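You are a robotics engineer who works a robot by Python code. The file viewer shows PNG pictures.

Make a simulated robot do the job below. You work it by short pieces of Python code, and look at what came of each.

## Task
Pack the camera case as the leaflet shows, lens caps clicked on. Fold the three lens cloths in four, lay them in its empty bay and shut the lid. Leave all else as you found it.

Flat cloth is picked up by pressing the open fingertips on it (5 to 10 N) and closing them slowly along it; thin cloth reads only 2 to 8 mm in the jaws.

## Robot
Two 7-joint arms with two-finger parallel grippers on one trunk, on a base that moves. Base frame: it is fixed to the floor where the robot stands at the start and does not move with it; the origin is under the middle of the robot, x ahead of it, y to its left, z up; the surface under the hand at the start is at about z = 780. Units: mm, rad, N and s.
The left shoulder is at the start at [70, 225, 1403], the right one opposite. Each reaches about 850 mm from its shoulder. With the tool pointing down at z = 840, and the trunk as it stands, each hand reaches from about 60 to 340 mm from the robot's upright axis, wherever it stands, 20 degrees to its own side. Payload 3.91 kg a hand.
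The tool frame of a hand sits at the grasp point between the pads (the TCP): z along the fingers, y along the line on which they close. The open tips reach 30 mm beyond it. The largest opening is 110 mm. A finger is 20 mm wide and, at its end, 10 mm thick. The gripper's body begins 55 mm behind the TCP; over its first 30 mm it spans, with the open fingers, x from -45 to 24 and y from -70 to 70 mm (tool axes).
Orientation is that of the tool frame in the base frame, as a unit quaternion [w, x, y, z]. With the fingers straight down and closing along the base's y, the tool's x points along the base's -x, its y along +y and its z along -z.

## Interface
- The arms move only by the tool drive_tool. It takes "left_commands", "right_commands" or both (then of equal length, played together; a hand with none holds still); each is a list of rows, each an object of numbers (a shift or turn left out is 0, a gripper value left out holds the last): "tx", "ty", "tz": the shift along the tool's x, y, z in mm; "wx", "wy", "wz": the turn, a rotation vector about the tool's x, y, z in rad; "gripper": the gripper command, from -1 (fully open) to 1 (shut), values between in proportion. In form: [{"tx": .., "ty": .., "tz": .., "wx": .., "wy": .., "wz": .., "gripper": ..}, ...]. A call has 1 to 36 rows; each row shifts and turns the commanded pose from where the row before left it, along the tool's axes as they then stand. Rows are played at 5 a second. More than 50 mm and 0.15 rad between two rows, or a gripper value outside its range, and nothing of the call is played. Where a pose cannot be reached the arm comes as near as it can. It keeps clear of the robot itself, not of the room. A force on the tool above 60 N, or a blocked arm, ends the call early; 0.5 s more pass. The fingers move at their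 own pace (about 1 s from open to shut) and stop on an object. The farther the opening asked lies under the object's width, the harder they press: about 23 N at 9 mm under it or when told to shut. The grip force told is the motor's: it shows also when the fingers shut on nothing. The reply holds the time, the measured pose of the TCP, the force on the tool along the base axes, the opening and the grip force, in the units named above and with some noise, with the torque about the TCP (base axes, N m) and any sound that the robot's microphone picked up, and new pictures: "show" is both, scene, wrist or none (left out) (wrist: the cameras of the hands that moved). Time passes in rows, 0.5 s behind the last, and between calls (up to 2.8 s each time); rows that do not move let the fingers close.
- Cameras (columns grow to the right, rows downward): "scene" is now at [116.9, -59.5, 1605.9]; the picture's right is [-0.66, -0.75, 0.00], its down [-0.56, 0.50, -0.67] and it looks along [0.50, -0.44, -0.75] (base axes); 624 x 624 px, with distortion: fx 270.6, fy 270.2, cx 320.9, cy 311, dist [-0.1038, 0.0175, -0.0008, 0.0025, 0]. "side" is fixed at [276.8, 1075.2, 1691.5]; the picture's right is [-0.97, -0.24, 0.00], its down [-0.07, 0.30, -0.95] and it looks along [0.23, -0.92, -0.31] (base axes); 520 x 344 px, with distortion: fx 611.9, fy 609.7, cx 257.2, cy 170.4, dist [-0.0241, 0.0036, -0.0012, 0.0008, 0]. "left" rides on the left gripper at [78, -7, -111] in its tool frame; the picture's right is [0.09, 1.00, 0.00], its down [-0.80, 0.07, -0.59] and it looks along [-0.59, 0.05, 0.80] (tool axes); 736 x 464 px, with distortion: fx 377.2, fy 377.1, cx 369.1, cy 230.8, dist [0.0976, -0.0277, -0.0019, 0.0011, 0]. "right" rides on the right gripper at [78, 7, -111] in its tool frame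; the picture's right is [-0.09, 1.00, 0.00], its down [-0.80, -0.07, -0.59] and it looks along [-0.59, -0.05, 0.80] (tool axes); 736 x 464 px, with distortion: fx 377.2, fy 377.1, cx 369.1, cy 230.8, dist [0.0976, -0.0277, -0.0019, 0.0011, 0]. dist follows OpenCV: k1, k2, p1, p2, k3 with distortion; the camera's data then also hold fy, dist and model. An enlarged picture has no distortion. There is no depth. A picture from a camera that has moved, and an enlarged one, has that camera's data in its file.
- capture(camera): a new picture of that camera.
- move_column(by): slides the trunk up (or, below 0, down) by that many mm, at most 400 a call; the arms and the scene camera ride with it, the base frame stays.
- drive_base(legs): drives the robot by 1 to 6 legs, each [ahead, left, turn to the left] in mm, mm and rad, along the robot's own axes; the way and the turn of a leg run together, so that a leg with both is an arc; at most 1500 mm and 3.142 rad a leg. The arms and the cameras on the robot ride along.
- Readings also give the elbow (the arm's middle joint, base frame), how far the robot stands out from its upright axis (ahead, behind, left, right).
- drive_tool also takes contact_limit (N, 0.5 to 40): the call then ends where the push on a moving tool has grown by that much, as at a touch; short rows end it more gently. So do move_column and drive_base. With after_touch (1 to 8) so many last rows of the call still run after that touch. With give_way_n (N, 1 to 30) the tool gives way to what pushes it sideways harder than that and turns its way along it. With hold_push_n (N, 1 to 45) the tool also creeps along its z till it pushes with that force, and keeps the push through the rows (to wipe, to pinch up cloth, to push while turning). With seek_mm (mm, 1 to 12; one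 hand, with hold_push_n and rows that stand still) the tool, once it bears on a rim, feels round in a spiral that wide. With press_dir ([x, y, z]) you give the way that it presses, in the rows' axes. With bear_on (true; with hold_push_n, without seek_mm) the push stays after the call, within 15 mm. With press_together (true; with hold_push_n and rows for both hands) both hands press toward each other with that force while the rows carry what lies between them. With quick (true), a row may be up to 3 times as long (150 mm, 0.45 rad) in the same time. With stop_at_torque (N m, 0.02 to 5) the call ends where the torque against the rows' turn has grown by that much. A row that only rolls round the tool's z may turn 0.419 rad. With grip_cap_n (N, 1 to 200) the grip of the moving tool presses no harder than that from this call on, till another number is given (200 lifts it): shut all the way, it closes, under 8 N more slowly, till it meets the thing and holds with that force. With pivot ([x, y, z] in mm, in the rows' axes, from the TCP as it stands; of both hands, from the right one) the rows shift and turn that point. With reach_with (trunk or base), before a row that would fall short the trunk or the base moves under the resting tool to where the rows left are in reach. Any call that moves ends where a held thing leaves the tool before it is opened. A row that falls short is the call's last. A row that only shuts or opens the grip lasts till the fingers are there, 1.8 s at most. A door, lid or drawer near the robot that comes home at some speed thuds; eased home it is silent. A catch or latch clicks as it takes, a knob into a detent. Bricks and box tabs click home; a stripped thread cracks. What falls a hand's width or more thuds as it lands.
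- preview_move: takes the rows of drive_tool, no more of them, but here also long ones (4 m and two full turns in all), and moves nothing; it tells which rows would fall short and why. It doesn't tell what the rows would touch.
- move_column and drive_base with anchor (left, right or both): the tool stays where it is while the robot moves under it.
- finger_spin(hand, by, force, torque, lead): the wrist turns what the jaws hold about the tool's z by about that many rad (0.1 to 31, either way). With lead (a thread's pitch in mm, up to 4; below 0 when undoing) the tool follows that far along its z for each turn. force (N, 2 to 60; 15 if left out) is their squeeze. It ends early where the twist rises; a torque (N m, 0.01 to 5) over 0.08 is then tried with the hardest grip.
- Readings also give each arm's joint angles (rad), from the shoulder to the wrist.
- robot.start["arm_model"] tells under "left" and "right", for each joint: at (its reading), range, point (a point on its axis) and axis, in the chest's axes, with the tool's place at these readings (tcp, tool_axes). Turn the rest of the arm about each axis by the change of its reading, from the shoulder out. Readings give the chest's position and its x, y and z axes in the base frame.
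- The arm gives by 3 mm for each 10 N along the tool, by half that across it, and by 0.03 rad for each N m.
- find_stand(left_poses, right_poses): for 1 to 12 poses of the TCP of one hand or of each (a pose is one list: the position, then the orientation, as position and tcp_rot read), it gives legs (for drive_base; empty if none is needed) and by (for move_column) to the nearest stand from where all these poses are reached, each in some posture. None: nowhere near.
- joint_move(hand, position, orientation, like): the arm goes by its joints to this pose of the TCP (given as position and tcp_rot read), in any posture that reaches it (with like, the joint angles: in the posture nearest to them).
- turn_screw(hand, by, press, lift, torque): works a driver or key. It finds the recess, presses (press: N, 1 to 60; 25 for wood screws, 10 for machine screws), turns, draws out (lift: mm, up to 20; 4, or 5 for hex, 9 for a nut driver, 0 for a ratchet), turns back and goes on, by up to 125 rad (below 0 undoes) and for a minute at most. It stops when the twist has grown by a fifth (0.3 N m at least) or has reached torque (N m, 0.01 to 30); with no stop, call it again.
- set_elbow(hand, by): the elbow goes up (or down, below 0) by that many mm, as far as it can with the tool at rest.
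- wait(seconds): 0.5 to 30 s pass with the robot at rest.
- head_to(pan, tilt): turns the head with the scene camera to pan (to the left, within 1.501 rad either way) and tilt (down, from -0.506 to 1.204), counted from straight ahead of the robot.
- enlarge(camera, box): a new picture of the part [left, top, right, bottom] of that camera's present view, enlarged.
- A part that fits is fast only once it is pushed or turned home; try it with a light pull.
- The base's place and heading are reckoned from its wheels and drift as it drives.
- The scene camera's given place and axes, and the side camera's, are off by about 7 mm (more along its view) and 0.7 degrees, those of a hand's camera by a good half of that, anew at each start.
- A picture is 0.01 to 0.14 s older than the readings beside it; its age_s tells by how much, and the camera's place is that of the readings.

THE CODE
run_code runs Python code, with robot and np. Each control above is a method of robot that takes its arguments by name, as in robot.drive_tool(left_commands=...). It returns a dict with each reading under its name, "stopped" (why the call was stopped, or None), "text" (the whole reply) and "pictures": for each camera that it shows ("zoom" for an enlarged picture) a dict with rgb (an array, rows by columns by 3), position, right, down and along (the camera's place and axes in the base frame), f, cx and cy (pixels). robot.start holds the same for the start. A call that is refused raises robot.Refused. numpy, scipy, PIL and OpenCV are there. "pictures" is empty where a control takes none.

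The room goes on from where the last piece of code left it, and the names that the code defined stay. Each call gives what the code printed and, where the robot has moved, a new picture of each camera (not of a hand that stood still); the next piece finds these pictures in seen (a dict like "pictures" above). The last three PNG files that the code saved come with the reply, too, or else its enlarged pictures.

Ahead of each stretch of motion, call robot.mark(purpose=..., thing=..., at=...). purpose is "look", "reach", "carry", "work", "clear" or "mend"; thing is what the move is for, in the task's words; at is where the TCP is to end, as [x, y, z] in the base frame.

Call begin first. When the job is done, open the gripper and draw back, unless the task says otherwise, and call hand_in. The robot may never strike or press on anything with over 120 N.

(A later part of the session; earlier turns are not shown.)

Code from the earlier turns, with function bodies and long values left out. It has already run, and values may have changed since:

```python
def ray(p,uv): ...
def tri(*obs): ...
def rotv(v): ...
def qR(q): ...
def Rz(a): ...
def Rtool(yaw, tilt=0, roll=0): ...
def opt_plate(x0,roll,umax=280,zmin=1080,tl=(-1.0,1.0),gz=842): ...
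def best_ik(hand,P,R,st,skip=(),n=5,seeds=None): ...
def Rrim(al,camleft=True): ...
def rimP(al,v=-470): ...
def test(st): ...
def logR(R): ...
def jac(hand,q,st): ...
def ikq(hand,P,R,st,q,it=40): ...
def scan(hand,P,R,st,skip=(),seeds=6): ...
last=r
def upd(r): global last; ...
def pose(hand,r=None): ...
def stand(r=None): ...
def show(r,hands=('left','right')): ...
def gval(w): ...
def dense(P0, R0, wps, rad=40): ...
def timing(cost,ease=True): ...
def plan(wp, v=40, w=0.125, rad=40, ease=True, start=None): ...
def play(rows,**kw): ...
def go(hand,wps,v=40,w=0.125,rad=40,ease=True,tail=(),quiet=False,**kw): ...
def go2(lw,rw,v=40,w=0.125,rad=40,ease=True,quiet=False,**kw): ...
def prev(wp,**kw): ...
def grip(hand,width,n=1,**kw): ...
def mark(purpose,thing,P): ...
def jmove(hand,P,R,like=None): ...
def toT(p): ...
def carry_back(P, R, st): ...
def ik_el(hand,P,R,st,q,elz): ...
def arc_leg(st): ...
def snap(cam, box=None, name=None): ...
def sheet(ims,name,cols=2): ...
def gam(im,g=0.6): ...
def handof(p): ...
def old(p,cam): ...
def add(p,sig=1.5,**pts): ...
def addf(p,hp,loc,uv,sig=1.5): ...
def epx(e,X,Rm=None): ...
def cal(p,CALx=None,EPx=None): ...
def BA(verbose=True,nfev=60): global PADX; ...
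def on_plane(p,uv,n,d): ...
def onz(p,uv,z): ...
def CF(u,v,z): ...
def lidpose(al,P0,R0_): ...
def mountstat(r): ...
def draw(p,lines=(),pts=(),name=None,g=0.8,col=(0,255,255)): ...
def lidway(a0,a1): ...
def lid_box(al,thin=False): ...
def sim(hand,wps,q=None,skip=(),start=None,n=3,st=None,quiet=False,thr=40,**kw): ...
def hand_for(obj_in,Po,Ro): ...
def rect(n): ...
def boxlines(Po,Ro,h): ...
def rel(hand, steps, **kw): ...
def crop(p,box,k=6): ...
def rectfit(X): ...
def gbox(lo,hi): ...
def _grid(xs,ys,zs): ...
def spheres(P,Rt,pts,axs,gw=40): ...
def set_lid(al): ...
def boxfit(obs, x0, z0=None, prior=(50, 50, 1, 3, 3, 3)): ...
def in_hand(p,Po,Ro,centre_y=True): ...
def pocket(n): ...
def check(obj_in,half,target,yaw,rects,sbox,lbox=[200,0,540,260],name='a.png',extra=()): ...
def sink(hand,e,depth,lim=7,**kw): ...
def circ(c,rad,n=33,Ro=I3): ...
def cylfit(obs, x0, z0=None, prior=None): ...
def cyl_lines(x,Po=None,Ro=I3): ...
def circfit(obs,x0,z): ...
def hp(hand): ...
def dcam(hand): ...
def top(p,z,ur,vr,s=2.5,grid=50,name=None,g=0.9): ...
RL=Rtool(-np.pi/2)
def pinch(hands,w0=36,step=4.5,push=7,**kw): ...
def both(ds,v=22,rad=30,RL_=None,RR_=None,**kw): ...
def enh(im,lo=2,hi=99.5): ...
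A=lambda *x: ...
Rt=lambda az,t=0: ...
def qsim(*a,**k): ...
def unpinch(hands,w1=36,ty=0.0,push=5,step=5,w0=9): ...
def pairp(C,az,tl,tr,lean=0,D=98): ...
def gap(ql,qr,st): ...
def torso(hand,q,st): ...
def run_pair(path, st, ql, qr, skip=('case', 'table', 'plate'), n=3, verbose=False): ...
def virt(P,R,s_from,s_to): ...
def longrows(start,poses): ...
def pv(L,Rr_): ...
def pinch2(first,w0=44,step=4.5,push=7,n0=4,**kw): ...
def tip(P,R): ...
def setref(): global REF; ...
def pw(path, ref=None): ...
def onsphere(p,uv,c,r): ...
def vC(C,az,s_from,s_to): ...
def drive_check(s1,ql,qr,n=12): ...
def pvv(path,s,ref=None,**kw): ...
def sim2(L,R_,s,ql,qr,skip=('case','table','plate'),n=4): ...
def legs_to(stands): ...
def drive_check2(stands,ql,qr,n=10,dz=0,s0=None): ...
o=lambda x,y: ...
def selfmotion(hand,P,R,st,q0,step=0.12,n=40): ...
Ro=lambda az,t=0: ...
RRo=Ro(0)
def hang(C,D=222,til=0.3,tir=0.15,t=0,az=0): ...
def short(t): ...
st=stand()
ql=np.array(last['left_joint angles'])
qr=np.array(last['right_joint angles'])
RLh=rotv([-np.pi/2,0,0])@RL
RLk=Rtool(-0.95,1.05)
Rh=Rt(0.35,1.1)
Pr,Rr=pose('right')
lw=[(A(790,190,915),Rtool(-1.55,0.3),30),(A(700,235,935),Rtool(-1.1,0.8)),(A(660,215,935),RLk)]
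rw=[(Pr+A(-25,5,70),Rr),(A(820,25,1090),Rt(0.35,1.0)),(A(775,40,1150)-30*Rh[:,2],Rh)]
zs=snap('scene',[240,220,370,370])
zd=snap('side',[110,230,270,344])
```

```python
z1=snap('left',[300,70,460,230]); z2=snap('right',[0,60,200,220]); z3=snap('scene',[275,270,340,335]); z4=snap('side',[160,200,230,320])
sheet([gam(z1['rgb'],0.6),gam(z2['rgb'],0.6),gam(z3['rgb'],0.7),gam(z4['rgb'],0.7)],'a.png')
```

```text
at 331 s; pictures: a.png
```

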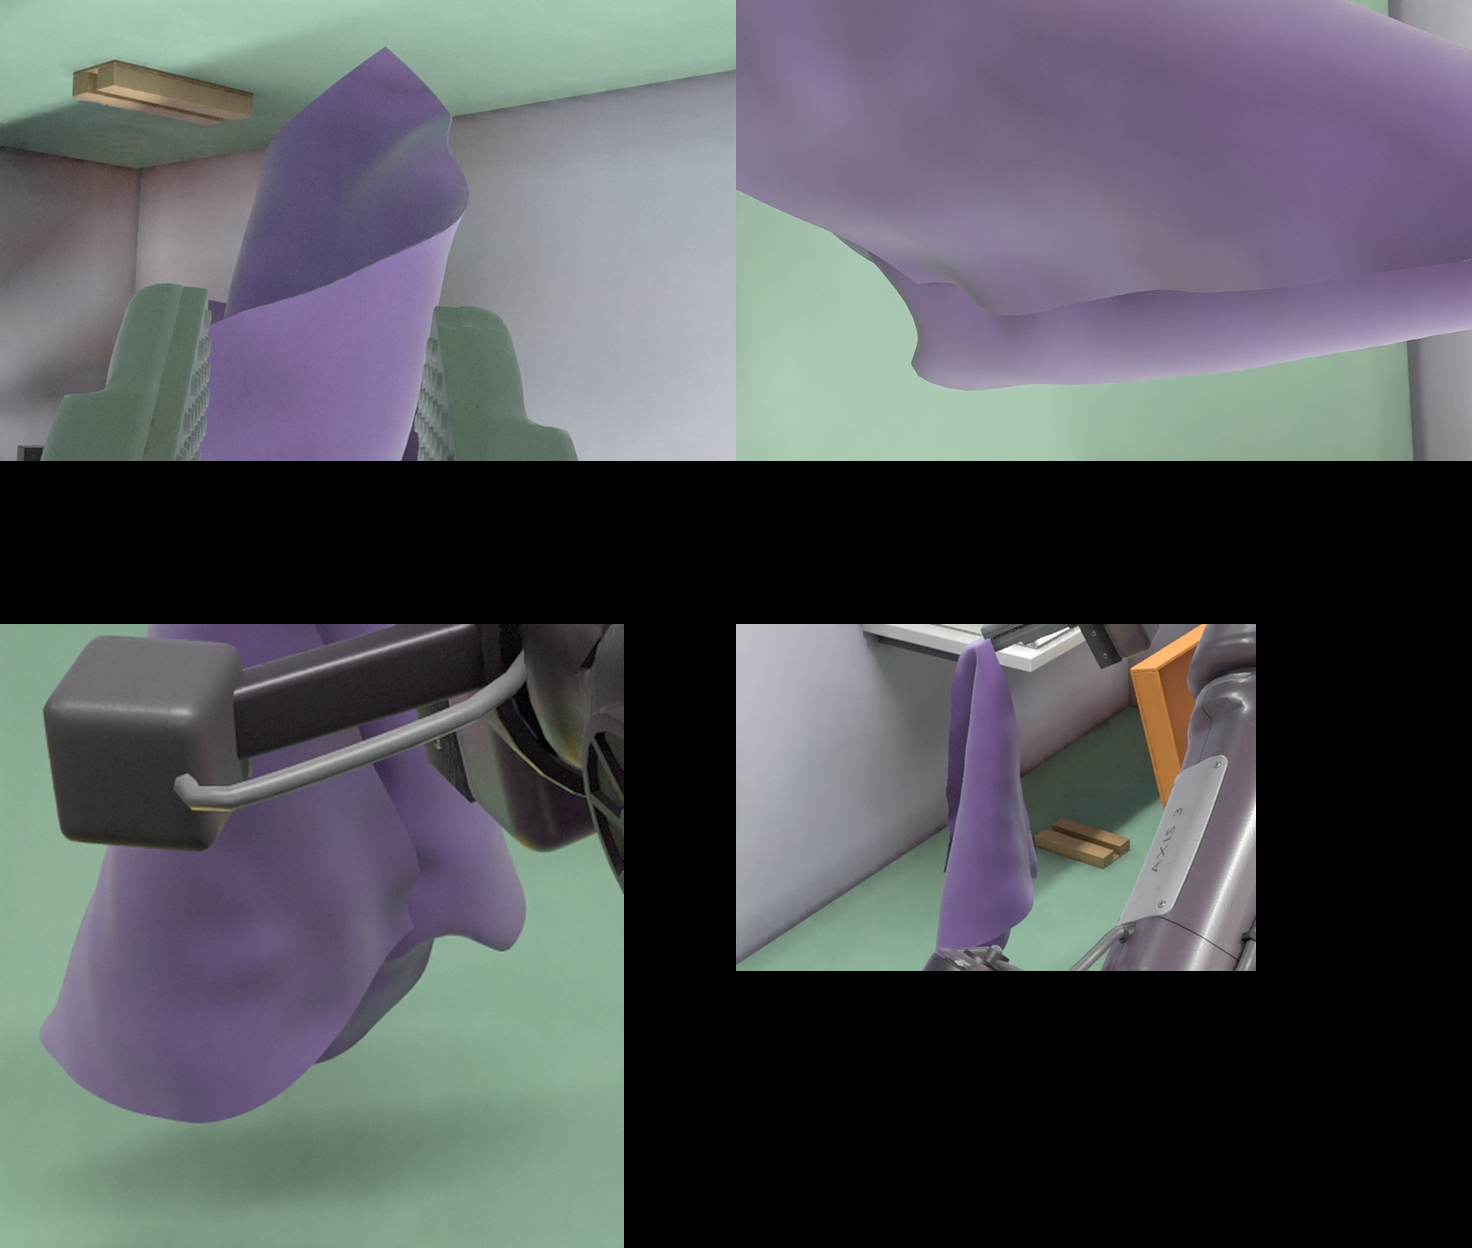

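```python
Tr=tip(*pose('right')); print(Tr.round())
print('K',tri((cal(z2),(919-736,283)),(cal(z3),(413,925-624))))
print('K edge',tri((cal(z2),(1005-736,315)),(cal(z3),(420,870-624))))
print('bottom',tri((cal(z1),(385,47)),(cal(z3),(330,1060-624))))
print('right lobe',tri((cal(z2),(912-736,365)),(cal(z3),(505,950-624)),(cal(z4),(1036-736,876-624))))
print('left lobe',tri((cal(z1),(465,210)),(cal(z3),(41,1035-624))))
o1,d1=ray(cal(z1),(416,440)); n=np.cross(d1,Tr+A(5,2,-5)-o1); n/=np.linalg.norm(n)
o2,d2=ray(cal(z4),(945-736,875-624)); N=o2+d2*((o1-o2)@n)/(d2@n); print('N',N.round(),np.linalg.norm(N-Tr))
```

```text
[ 773.   37. 1150.]
K (array([760.2,  17.9, 938.9]), [1.6, 1.6])
K edge (array([760.1,  15.5, 967.6]), [2.4, 2.4])
bottom (array([790.5,  48.6, 825.8]), [8.4, 8.4])
right lobe (array([765.2,  -7.6, 911.9]), [3.9, 1.0, 3.3])
left lobe (array([766.2, 126.4, 885.6]), [1.0, 1.0])
N [779.  96. 958.] 201.2673123877701
at 331 s; pictures: none, as the robot has not moved
```

```python
Pr,Rr=pose('right')
def spin(a,shift=(0,0,0)):
    R2=Rz(a)@Rr; return (Tr+np.array(shift,float)-30*R2[:,2],R2)
rw=[spin(0.5,(-8,10,0)),spin(1.0,(-15,20,0))]
prev({'right':rw},w=0.09); print(sim2([],rw,stand(),np.array(last['left_joint angles']),np.array(last['right_joint angles']),skip=('table','plate')))
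```

```text
13 rows: every row is in reach
{'jm': 0.0, 'err': 0, 'lq4': 2.01, 'relv': -279, 'rq4': 1.86}
at 331 s; pictures: scene, side
```

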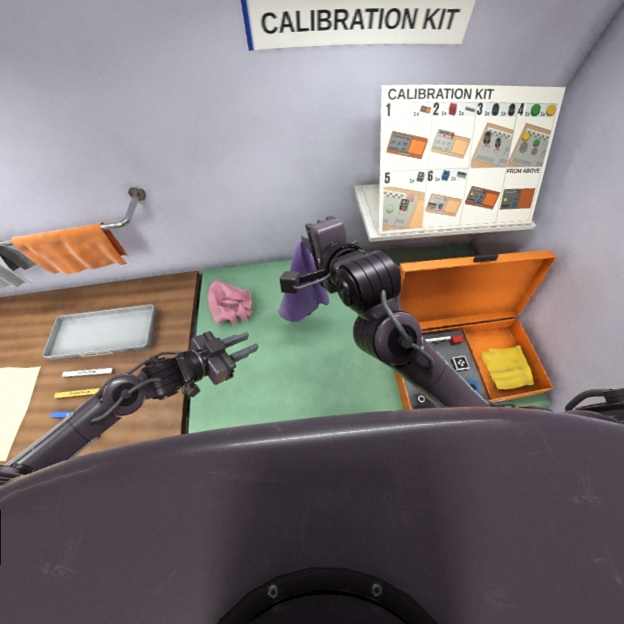

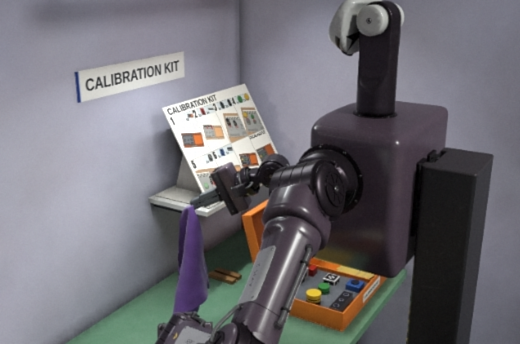

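```python
mark('work','purple lens cloth',rw[-1][0])
r=go('right',rw,w=0.09)
z1=snap('left',[300,70,480,310]); z2=snap('right',[0,0,300,220]); z3=snap('scene',[265,235,345,335]); z4=snap('side',[150,200,230,320])
sheet([gam(z1['rgb'],0.6),gam(z2['rgb'],0.6),gam(z3['rgb'],0.7),gam(z4['rgb'],0.7)],'a.png')
```

```text
t=335.1 stop=None
 right: P=[ 752.7   30.9 1164. ] z=[ 0.194  0.874 -0.446] y=[0.094 0.436 0.895] F=[-0.7  3.1 -0.4] w=1.8 gf=22.8 q=[ 0.53  0.55 -0.33  1.92 -1.3  -0.04  2.47] el=[ 487. -321. 1132.]
 stand=[ 266.57   56.51   -0.   1345.  ] right joints allow a turn about the tool's z of: [0.524, -5.76]
at 336 s; pictures: scene, right, side, a.png
```

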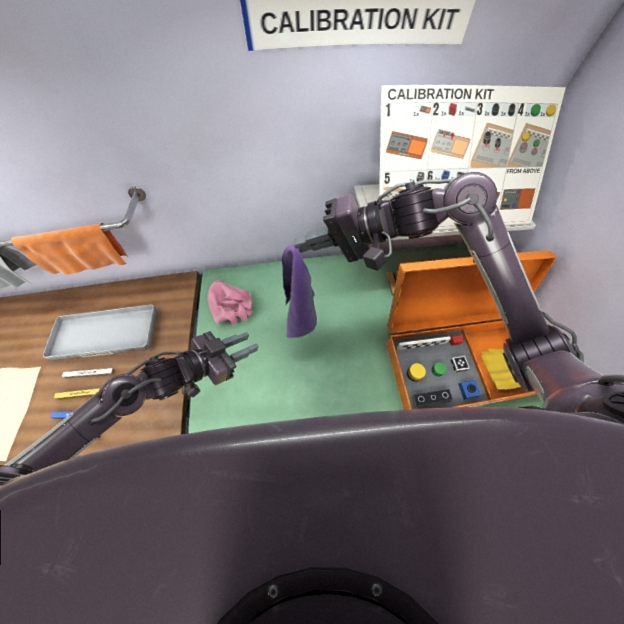

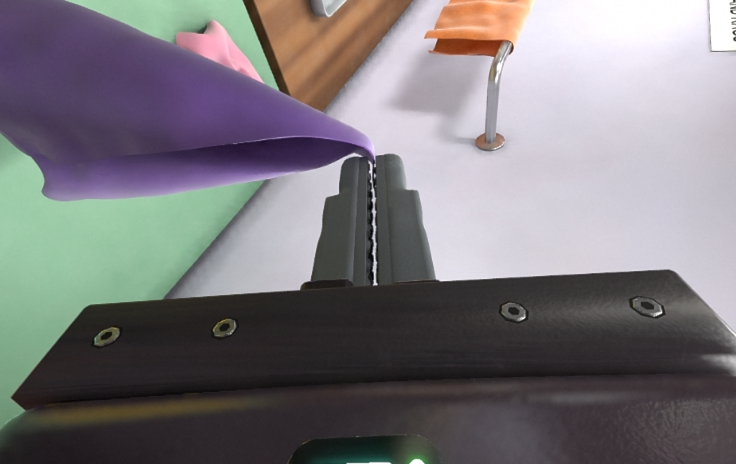

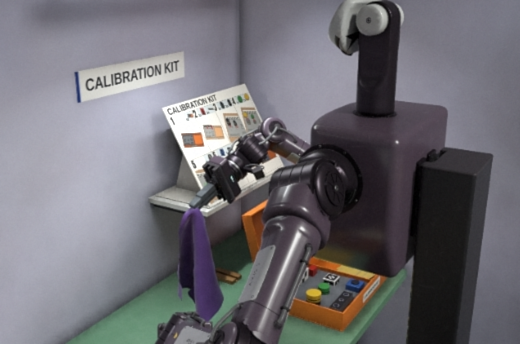

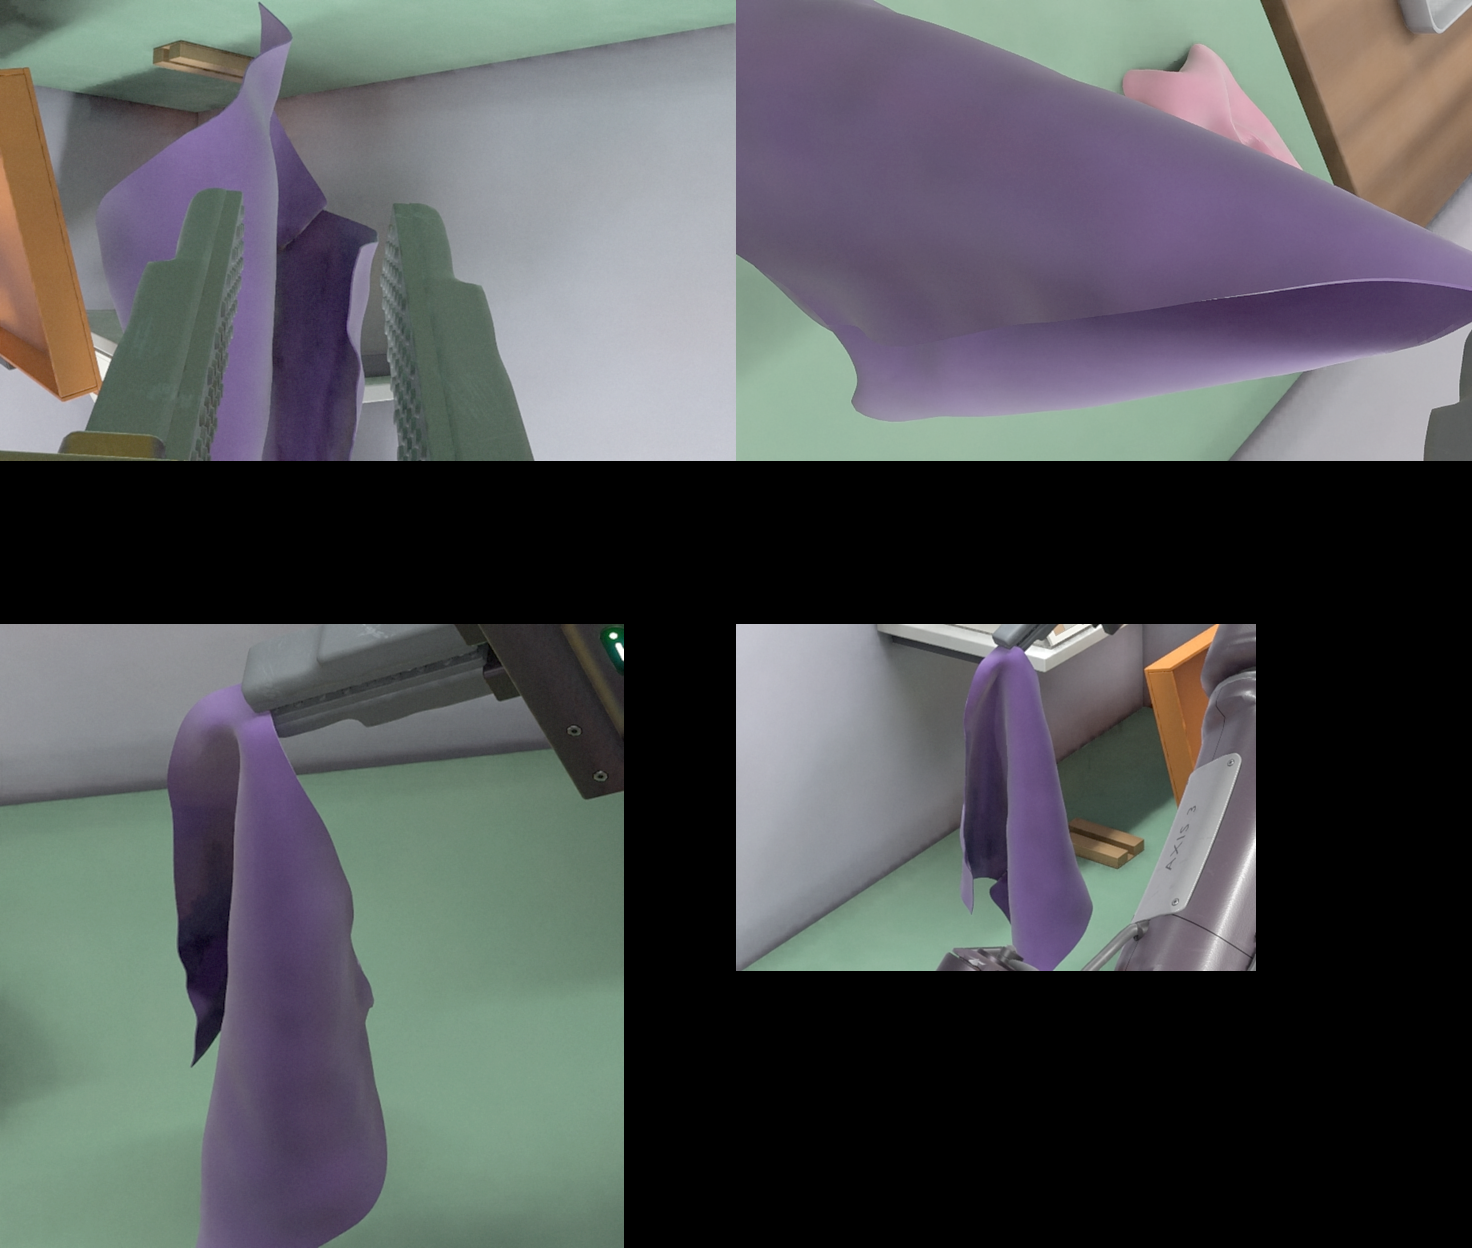

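```python
z1=snap('left',[340,140,440,260]); z3=snap('scene',[275,275,315,320]); z4=snap('side',[165,260,205,310])
sheet([gam(z1['rgb'],0.6),gam(z3['rgb'],0.6),gam(z4['rgb'],0.7)],'a.png')
```

```text
at 336 s; pictures: a.png
```

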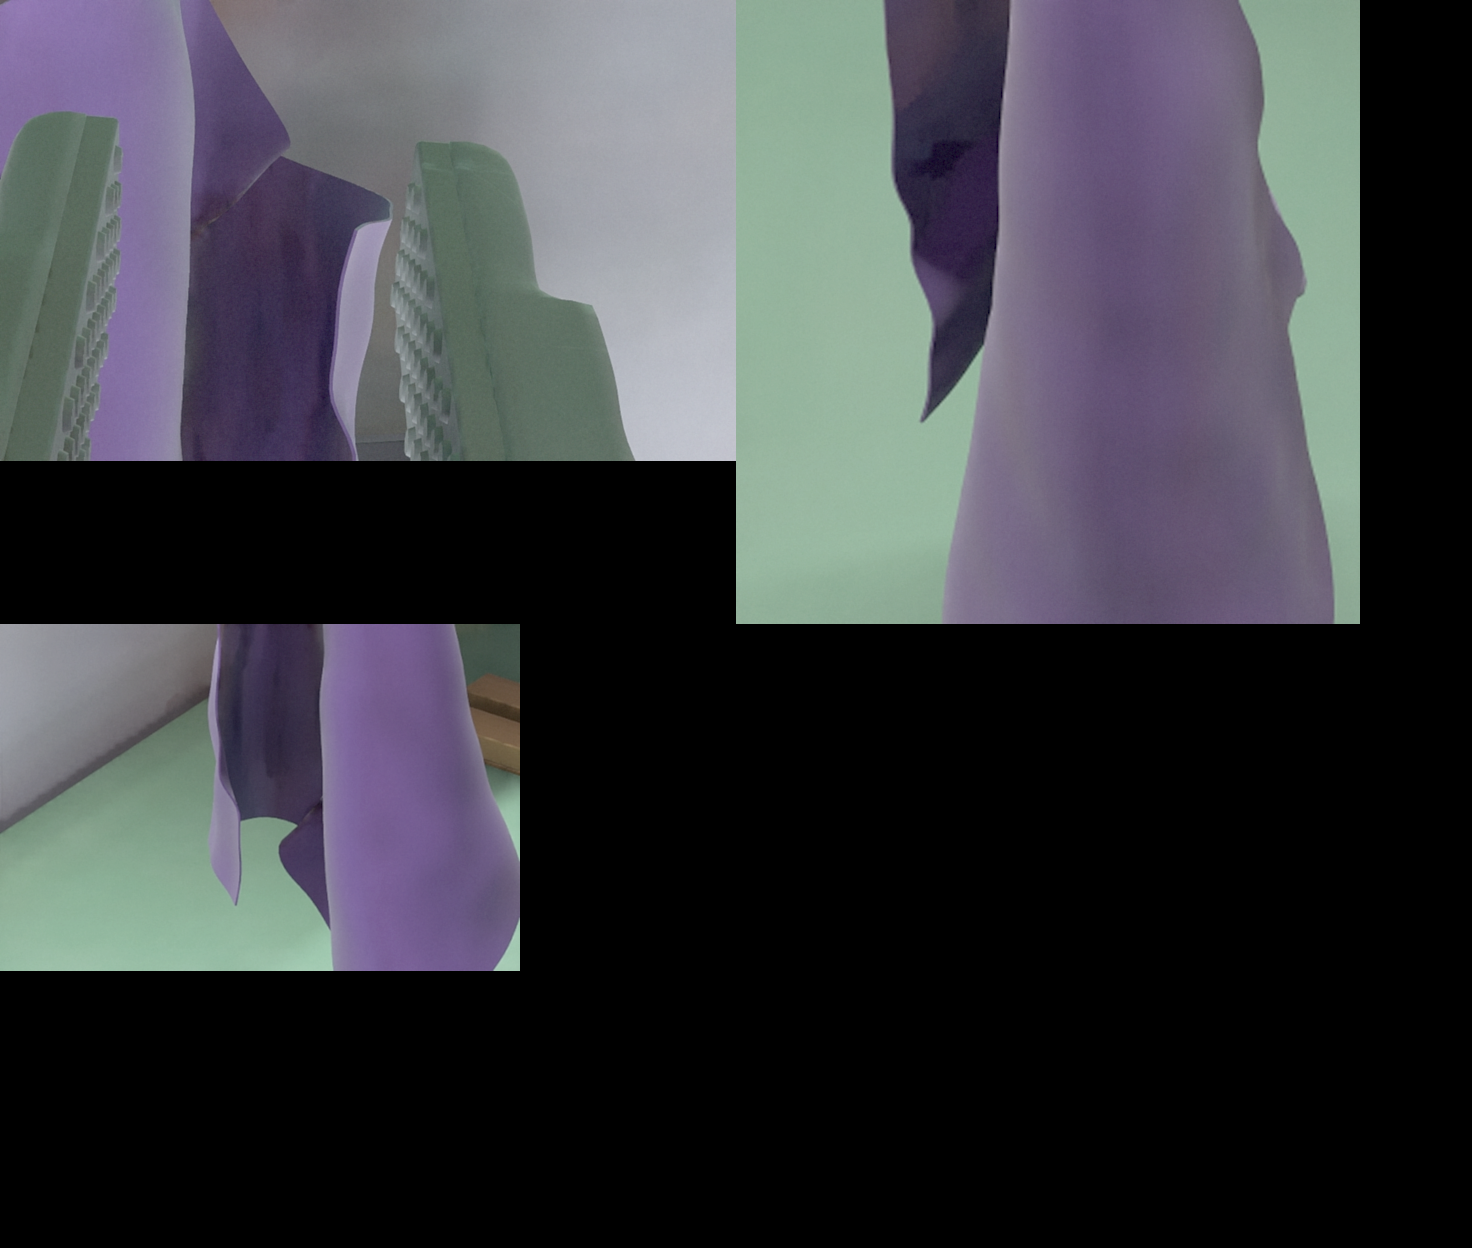

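```python
def tri_curve(p1,uv,p2,poly):
    poly=np.array(poly,float); s=np.r_[0,np.cumsum(np.linalg.norm(np.diff(poly,axis=0),axis=1))]; best=None
    for x in np.linspace(0,s[-1],120):
        q=(np.interp(x,s,poly[:,0]),np.interp(x,s,poly[:,1])); X,e=tri((cal(p1),uv),(cal(p2),q))
        if best is None or max(e)<best[1]: best=(X,round(max(e),2))
    return best
N,e=tri((cal(z1),(356,229)),(cal(z3),(922-736,421))); print(N,e, tri((cal(z1),(356,229)),(cal(z4),(236,905-624))))
edge=[(922-736,421),(932-736,375),(934-736,325),(912-736,255),(910-736,215),(893-736,180),(885-736,0)]
for uv in [(338,300),(331,385),(354,450)]: print(tri_curve(z1,uv,z3,edge))
print('bottom edge',tri_curve(z1,(388,219),z3,[(922-736,421),(985-736,345)]))
Tr=tip(*pose('right')); print(Tr.round(),np.linalg.norm(N-Tr))
Pl,Rl=pose('left'); print(Rl.T@(N-tip(Pl,Rl)))
```

```text
[764.1 104.8 925.2] [0.2, 0.2] (array([767.4,  98.4, 925.3]), [1.4, 1.4])
(array([763. , 101.9, 939.2]), 0.1)
(array([765.8,  98.6, 956.7]), 0.0)
(array([771.8, 100.3, 969.9]), 0.0)
bottom edge (array([782.3,  92.4, 922.8]), 0.6)
[ 758.   57. 1151.] 230.488028126694
[-65.82207012  21.80411456 105.28075163]
at 336 s; pictures: none, as the robot has not moved
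```

```python
RN=Rtool(-0.88,1.42); zN=RN[:,2]
TN=A(763.5,103,934)+16*zN+RN[:,1]*2.0; PN=TN-30*zN
lw=[(PN-55*zN,RN,22),(PN,RN)]
prev({'left':lw},v=[25,15]); print(sim2(lw,[],stand(),np.array(last['left_joint angles']),np.array(last['right_joint angles']),skip=('plate',)))
mark('reach','purple lens cloth',PN)
r=go('left',lw,v=[25,15],rad=20)
z1=snap('left',[300,110,450,260]); z3=snap('scene',[265,275,320,330])
sheet([gam(z1['rgb'],0.6),gam(z3['rgb'],0.6)],'a.png')
```

```text
9 rows: every row is in reach
{'jm': 0.56, 'err': 0, 'lelv': 436, 'lq4': 1.62, 'rq4': 1.92}
t=338.5 stop=None
 left: P=[756.8 116.3 936.7] z=[ 0.629 -0.763 -0.148] y=[0.772 0.636 0.004] F=[-6.7  2.9 -1.4] w=22.0 gf=0.0 q=[-0.04  0.59 -0.57  1.64 -0.26  0.26  0.37] el=[ 349.  439. 1089.]
 stand=[ 266.57   56.51   -0.   1345.  ] left joints allow a turn about the tool's z of: [3.84, -3.142]
at 339 s; pictures: scene, left, side, a.png
```

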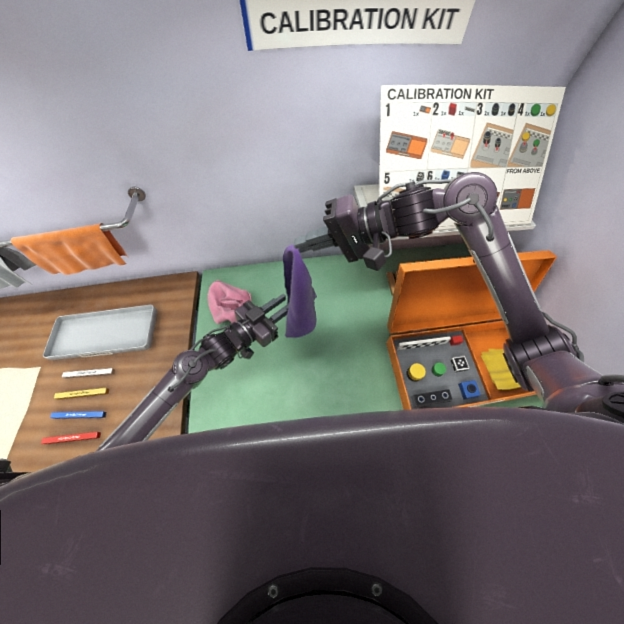

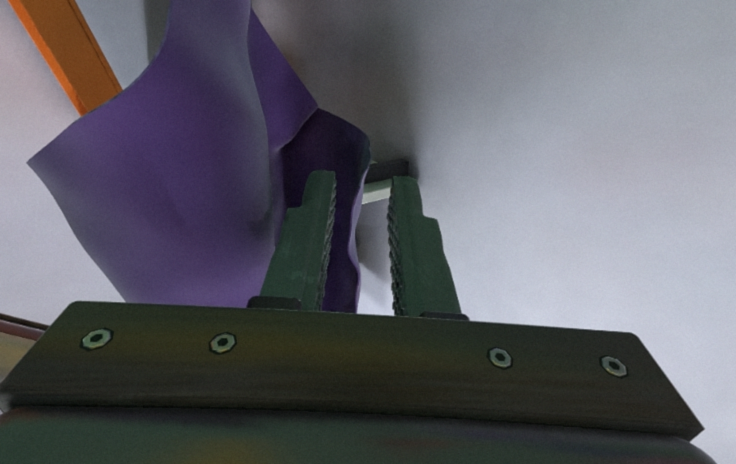

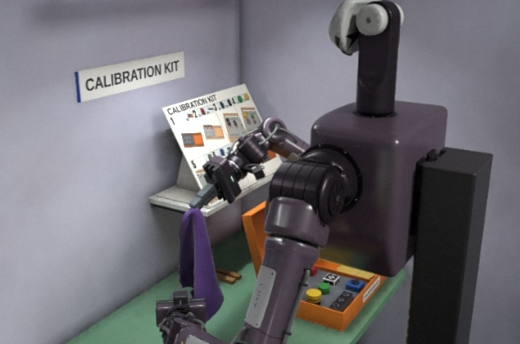

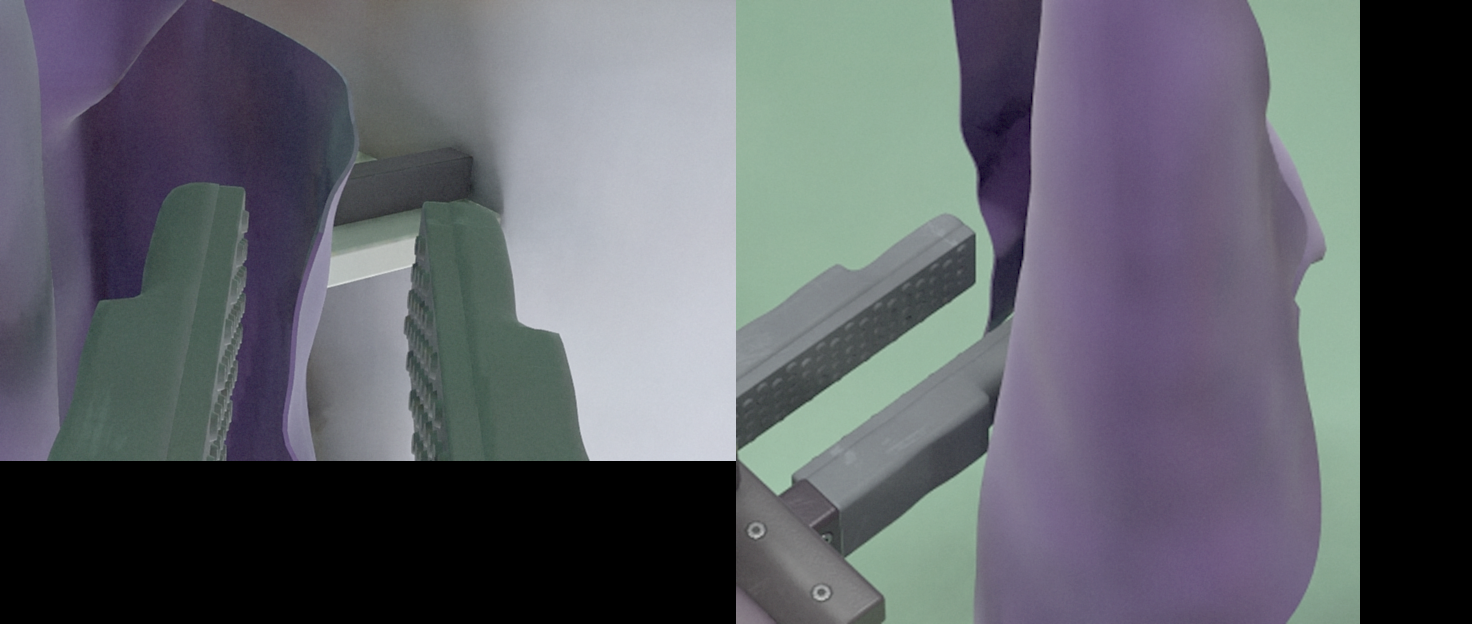

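```python
z1=snap('left',[300,110,450,260]); z3=snap('scene',[265,275,320,330])
Pl,Rl=pose('left'); Tl=tip(Pl,Rl)
cur=[(354,160),(335,195),(322,225),(303,275),(292,340),(286,420),(293,460)]
for uv in [(987-736,335),(993-736,290),(993-736,252),(978-736,205)]:
    X,e=tri_curve(z3,uv,z1,cur); print(X,e,(Rl.T@(X-Tl)).round(1))
sheet([gam(z1['rgb'],0.6),gam(z3['rgb'],0.6)],'a.png')
```

```text
[770.   99.9 921.7] 0.0 [11.7 -0.3 -7. ]
[768.2  96.  944. ] 0.0 [-10.6  -4.1  -8.4]
[769.9  94.4 957.2] 0.0 [-24.   -3.7  -8.1]
[774.8  94.  965.7] 3.0 [-32.9  -0.2  -5.9]
at 339 s; pictures: a.png
```

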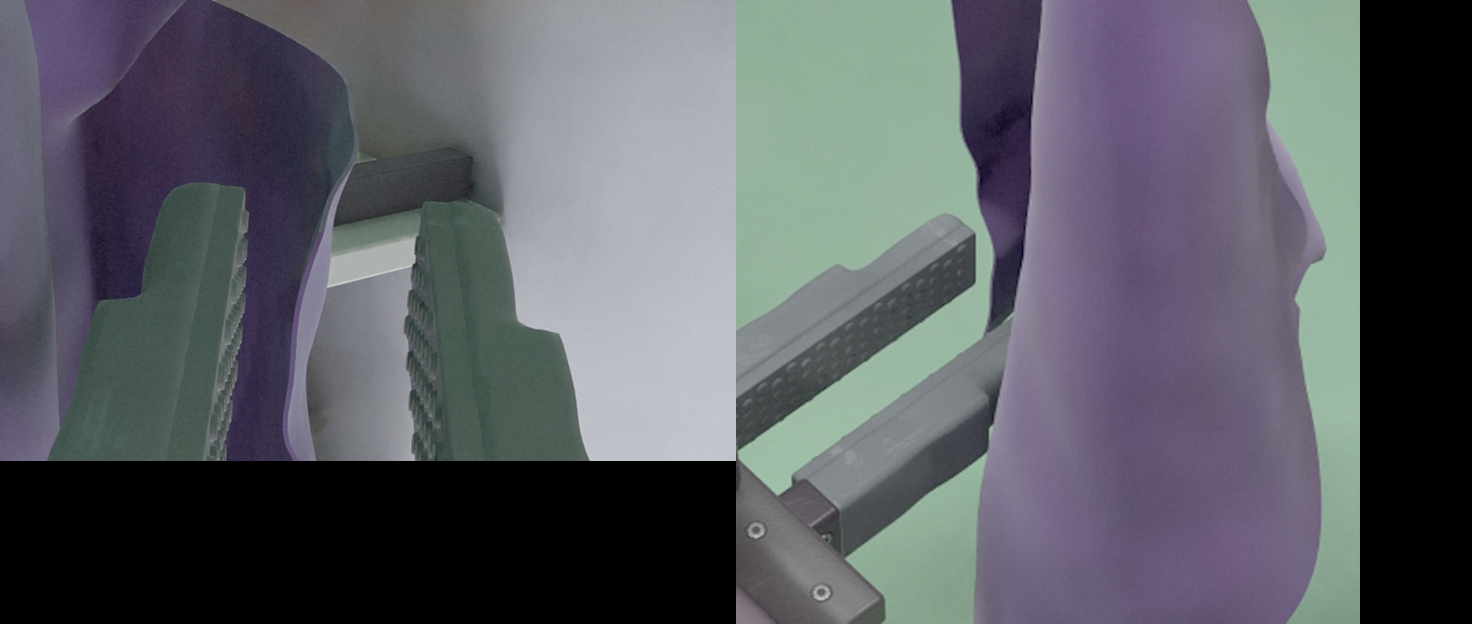

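```python
r=upd(robot.drive_tool(left_commands=[dict(tz=4.,ty=-1.,gripper=gval(14)),dict(tz=4.,ty=-1.),dict(gripper=1.0),{}])); show(r,('left',))
z1=snap('left',[300,110,450,260]); z3=snap('scene',[265,275,320,330])
sheet([gam(z1['rgb'],0.6),gam(z3['rgb'],0.6)],'a.png')
```

```text
t=340.0 stop=None
 left: P=[760.3 109.2 935.2] z=[ 0.629 -0.763 -0.15 ] y=[0.772 0.636 0.002] F=[-6.4  3.6 -0.9] w=1.8 gf=22.7 q=[-0.02  0.57 -0.58  1.62 -0.26  0.25  0.36] el=[ 352.  434. 1086.]
 stand=[ 266.57   56.51   -0.   1345.  ] left joints allow a turn about the tool's z of: [4.189, -3.142]
at 340 s; pictures: scene, left, side, a.png
```

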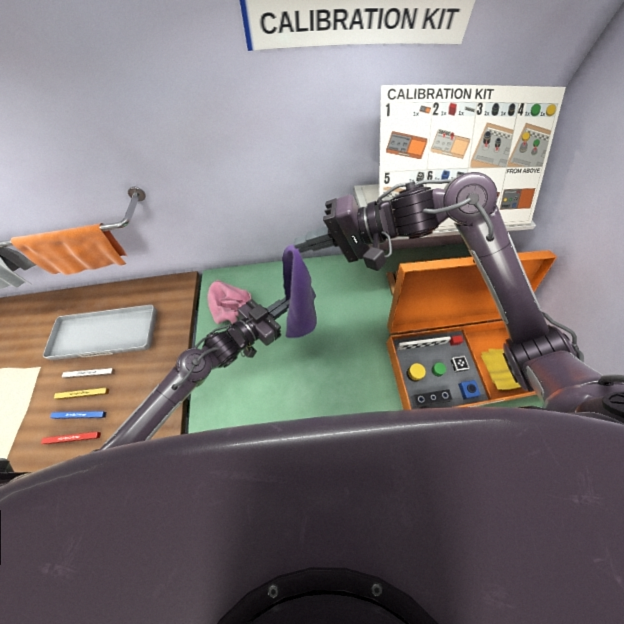

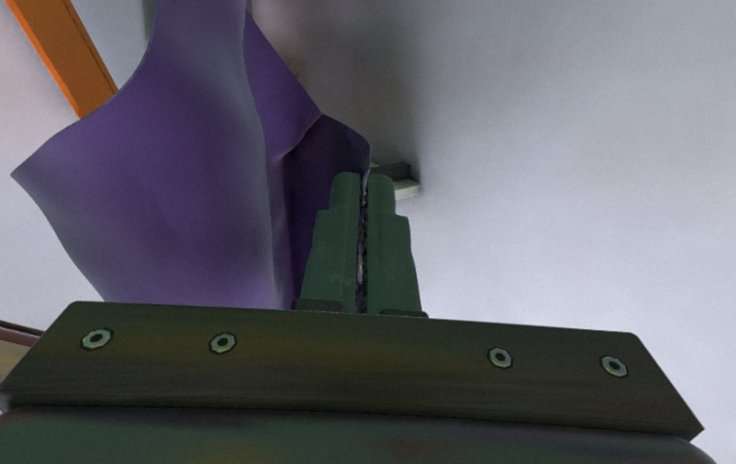

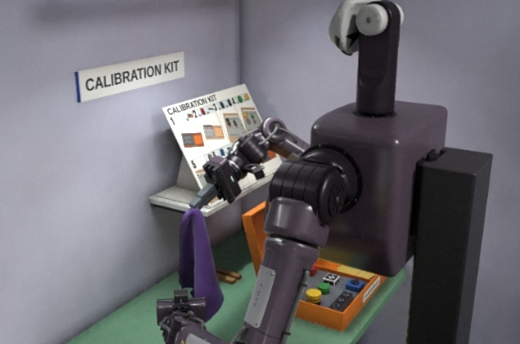

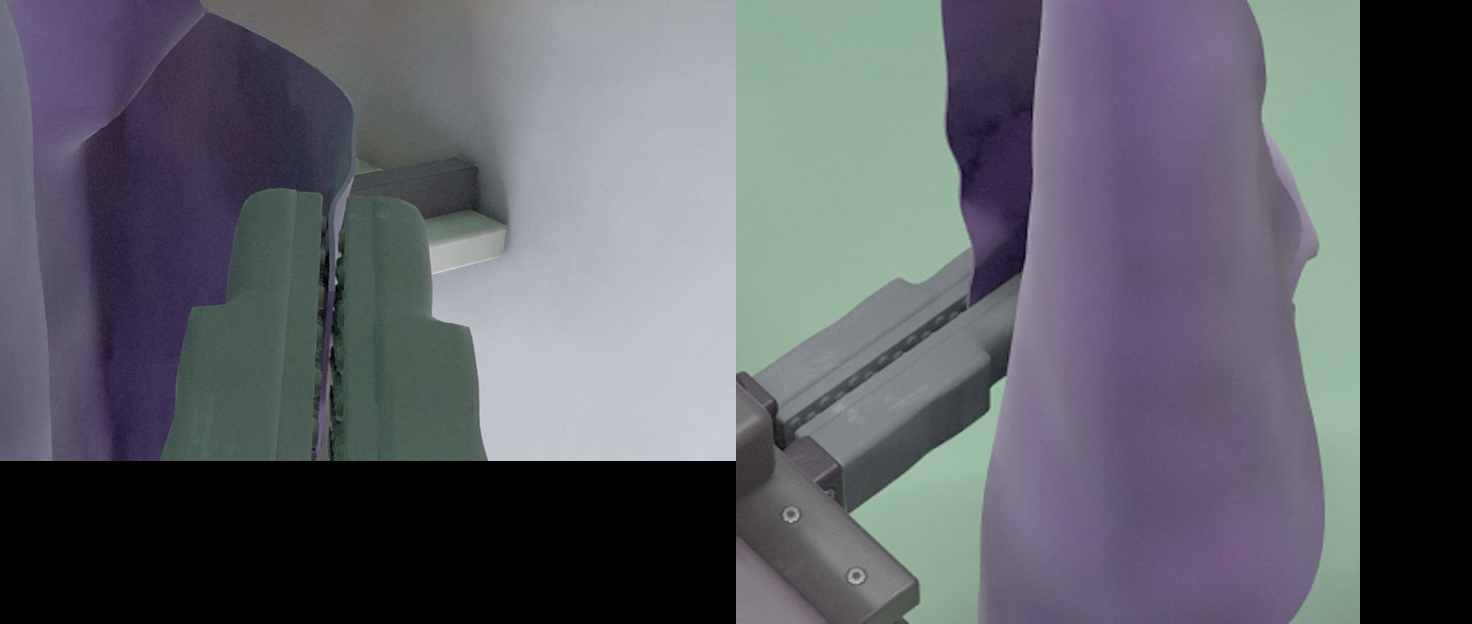

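```python
def hang(C,D=215,til=0.2,tir=0.9,t=0,az=0):
    C=np.array(C,float); Z=Rz(az); F=rotv([0,-t,0])
    Rl=Z@F@rotv([-til,0,0])@RL; Rr=Z@F@rotv([tir,0,0])@RRo
    return (C+Z@A(0,D/2,0)-30*Rl[:,2],Rl),(C-Z@A(0,D/2,0)-30*Rr[:,2],Rr)
def slerpR(R0_,R1_,f): return R0_@rotv(f*logR(R0_.T@R1_))
def spread(cur,H,n=4,D0=None):
    (Pl,Rl),(Pr,Rr)=cur; Tl,Tr=tip(Pl,Rl),tip(Pr,Rr); Tl1,Tr1=tip(*H[0]),tip(*H[1]); L=[];R_=[]
    d0=Tl-Tr; d1=Tl1-Tr1
    for f in np.linspace(0,1,n+1)[1:]:
        c=(Tl+Tr)/2*(1-f)+(Tl1+Tr1)/2*f; d=d0*(1-f)+d1*f; d*= (np.linalg.norm(d0)*(1-f)+np.linalg.norm(d1)*f-(14*np.sin(np.pi*f)))/np.linalg.norm(d)
        a_,b_=slerpR(Rl,H[0][1],f),slerpR(Rr,H[1][1],f); L.append((c+d/2-30*a_[:,2],a_)); R_.append((c-d/2-30*b_[:,2],b_))
    return L,R_
st=stand(); ql=np.array(last['left_joint angles']); qr=np.array(last['right_joint angles'])
for SF in [(250,165,0,1345),(230,165,0,1345)]:
  cur=(virt(*pose('left'),st,SF),virt(*pose('right'),st,SF))
  for t in (0.2,0.5):
    L,R_=spread(cur,hang((720,165,1060),til=0.5,tir=1.1,t=t))
    H=[hang((715,165,1015),til=0.45,tir=1.0,t=t),hang((585,165,895),til=0.3,tir=0.9,t=0),hang((660,165,865),til=0.25,tir=0.8,t=-0.1),hang((705,165,790),til=0.2,tir=0.7,t=-0.2)]
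    L+=[h[0] for h in H]; R_+=[h[1] for h in H]
    print(SF,t,short(pv([virt(*x,SF,st) for x in L],[virt(*x,SF,st) for x in R_])),sim2(L,R_,SF,ql,qr,skip=('plate',)))
```

```text
(250, 165, 0, 1345) 0.2 every row is in reach {'jm': 0.01, 'err': 0, 'lelv': 481, 'lq4': 0.98, 'relv': -302, 'rlidL': -9, 'rlidT': 0, 'rlid': -3, 'rq4': 0.87}
(250, 165, 0, 1345) 0.5 every row is in reach {'jm': 0.0, 'err': 0, 'lelv': 478, 'lq4': 0.97, 'relv': -304, 'rlidL': -10, 'rlidT': 0, 'rlid': -3, 'rq4': 0.87}
(230, 165, 0, 1345) 0.2 every row is in reach {'jm': 0.01, 'err': 0, 'lelv': 465, 'lq4': 0.85, 'relv': -297, 'rlidL': -7, 'rlidT': 1, 'rlid': 0, 'rq4': 0.72}
(230, 165, 0, 1345) 0.5 every row is in reach {'jm': 0.0, 'err': 0, 'lelv': 462, 'lq4': 0.84, 'relv': -298, 'rlidL': -8, 'rlidT': 1, 'rlid': 0, 'rq4': 0.71}
at 340 s; pictures: scene, side
```

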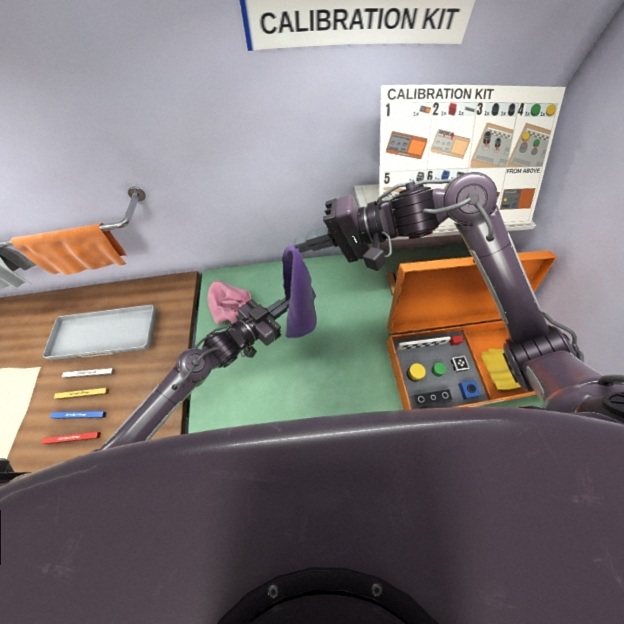

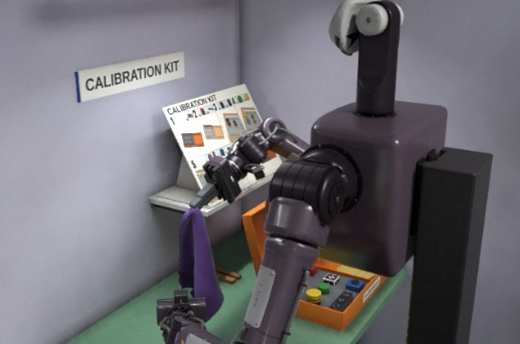

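```python
for SF,vc,ue in [((225,200,0,1345),215,680),((225,200,0,1345),215,660)]:
  cur=(virt(*pose('left'),st,SF),virt(*pose('right'),st,SF))
  for t in (0.2,):
    L,R_=spread(cur,hang((ue+15,vc,1060),til=0.5,tir=1.1,t=t))
    H=[hang((ue+10,vc,1015),til=0.45,tir=1.0,t=t),hang((ue-120,vc,895),til=0.3,tir=0.8,t=0),hang((ue-50,vc,865),til=0.25,tir=0.7,t=-0.1),hang((ue,vc,790),til=0.2,tir=0.6,t=-0.1)]
    L+=[h[0] for h in H]; R_+=[h[1] for h in H]
    print(SF,t,short(pv([virt(*x,SF,st) for x in L],[virt(*x,SF,st) for x in R_])),sim2(L,R_,SF,ql,qr,skip=('plate',)))
print(drive_check2([SF],ql,qr))
```

```text
(225, 200, 0, 1345) 0.2 every row is in reach {'jm': 0.02, 'err': 0, 'lelv': 547, 'lq4': 1.17, 'relv': -262, 'rq4': 1.09}
(225, 200, 0, 1345) 0.2 every row is in reach {'jm': 0.02, 'err': 0, 'lelv': 558, 'lq4': 1.26, 'relv': -267, 'rq4': 1.19}
{'ltable': (68, 1.0)}
at 340 s; pictures: scene, side
```

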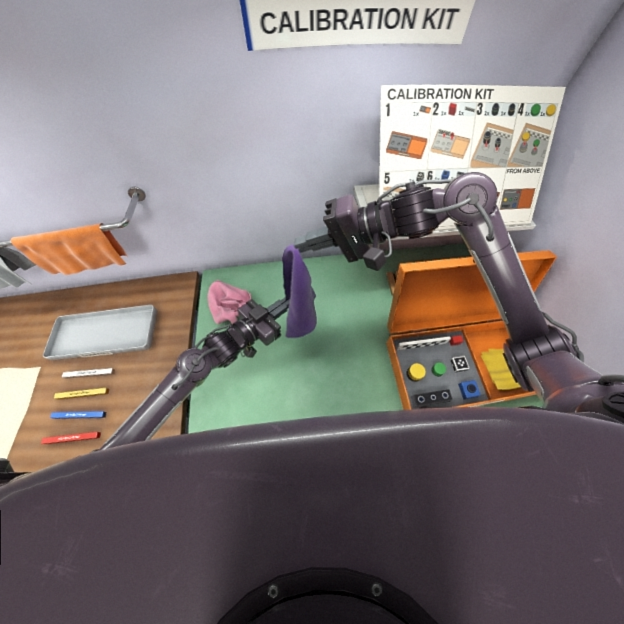

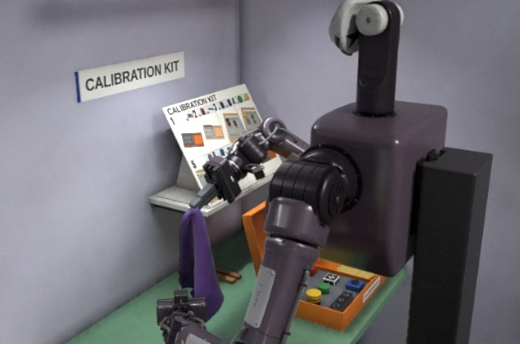

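```python
SF=(228,175,0,1345); vc,ue=210,675
mark('carry','purple lens cloth',(ue+15,vc+107,1085))
r=upd(robot.drive_base(legs=[arc_leg(SF)])); show(r)
lw,rw=spread((pose('left'),pose('right')),hang((ue+15,vc,1060),D=212,til=0.5,tir=1.1,t=0.2))
prev({'left':lw,'right':rw},v=22,w=0.1); print(sim2(lw,rw,stand(),np.array(last['left_joint angles']),np.array(last['right_joint angles']),skip=('plate',)))
```

```text
t=342.0 stop=None
 left: P=[720.6 229.8 935.1] z=[ 0.629 -0.763 -0.15 ] y=[0.772 0.636 0.002] F=[-6.8  3.7  0.2] w=1.8 gf=23.1 q=[-0.02  0.57 -0.58  1.62 -0.26  0.25  0.36] el=[ 312.  554. 1086.]
 right: P=[ 712.9  150.8 1163.8] z=[ 0.191  0.874 -0.447] y=[0.098 0.436 0.895] F=[-1.7  2.2 -1. ] w=1.8 gf=22.6 q=[ 0.53  0.55 -0.33  1.92 -1.3  -0.05  2.48] el=[ 448. -201. 1132.]
 stand=[ 232.49  173.7     0.   1345.  ]
20 rows: every row is in reach
{'jm': 0.03, 'err': 0, 'lelv': 565, 'lq4': 2.0, 'relv': -273, 'rq4': 1.83}
at 343 s; pictures: scene, right, left, side
```

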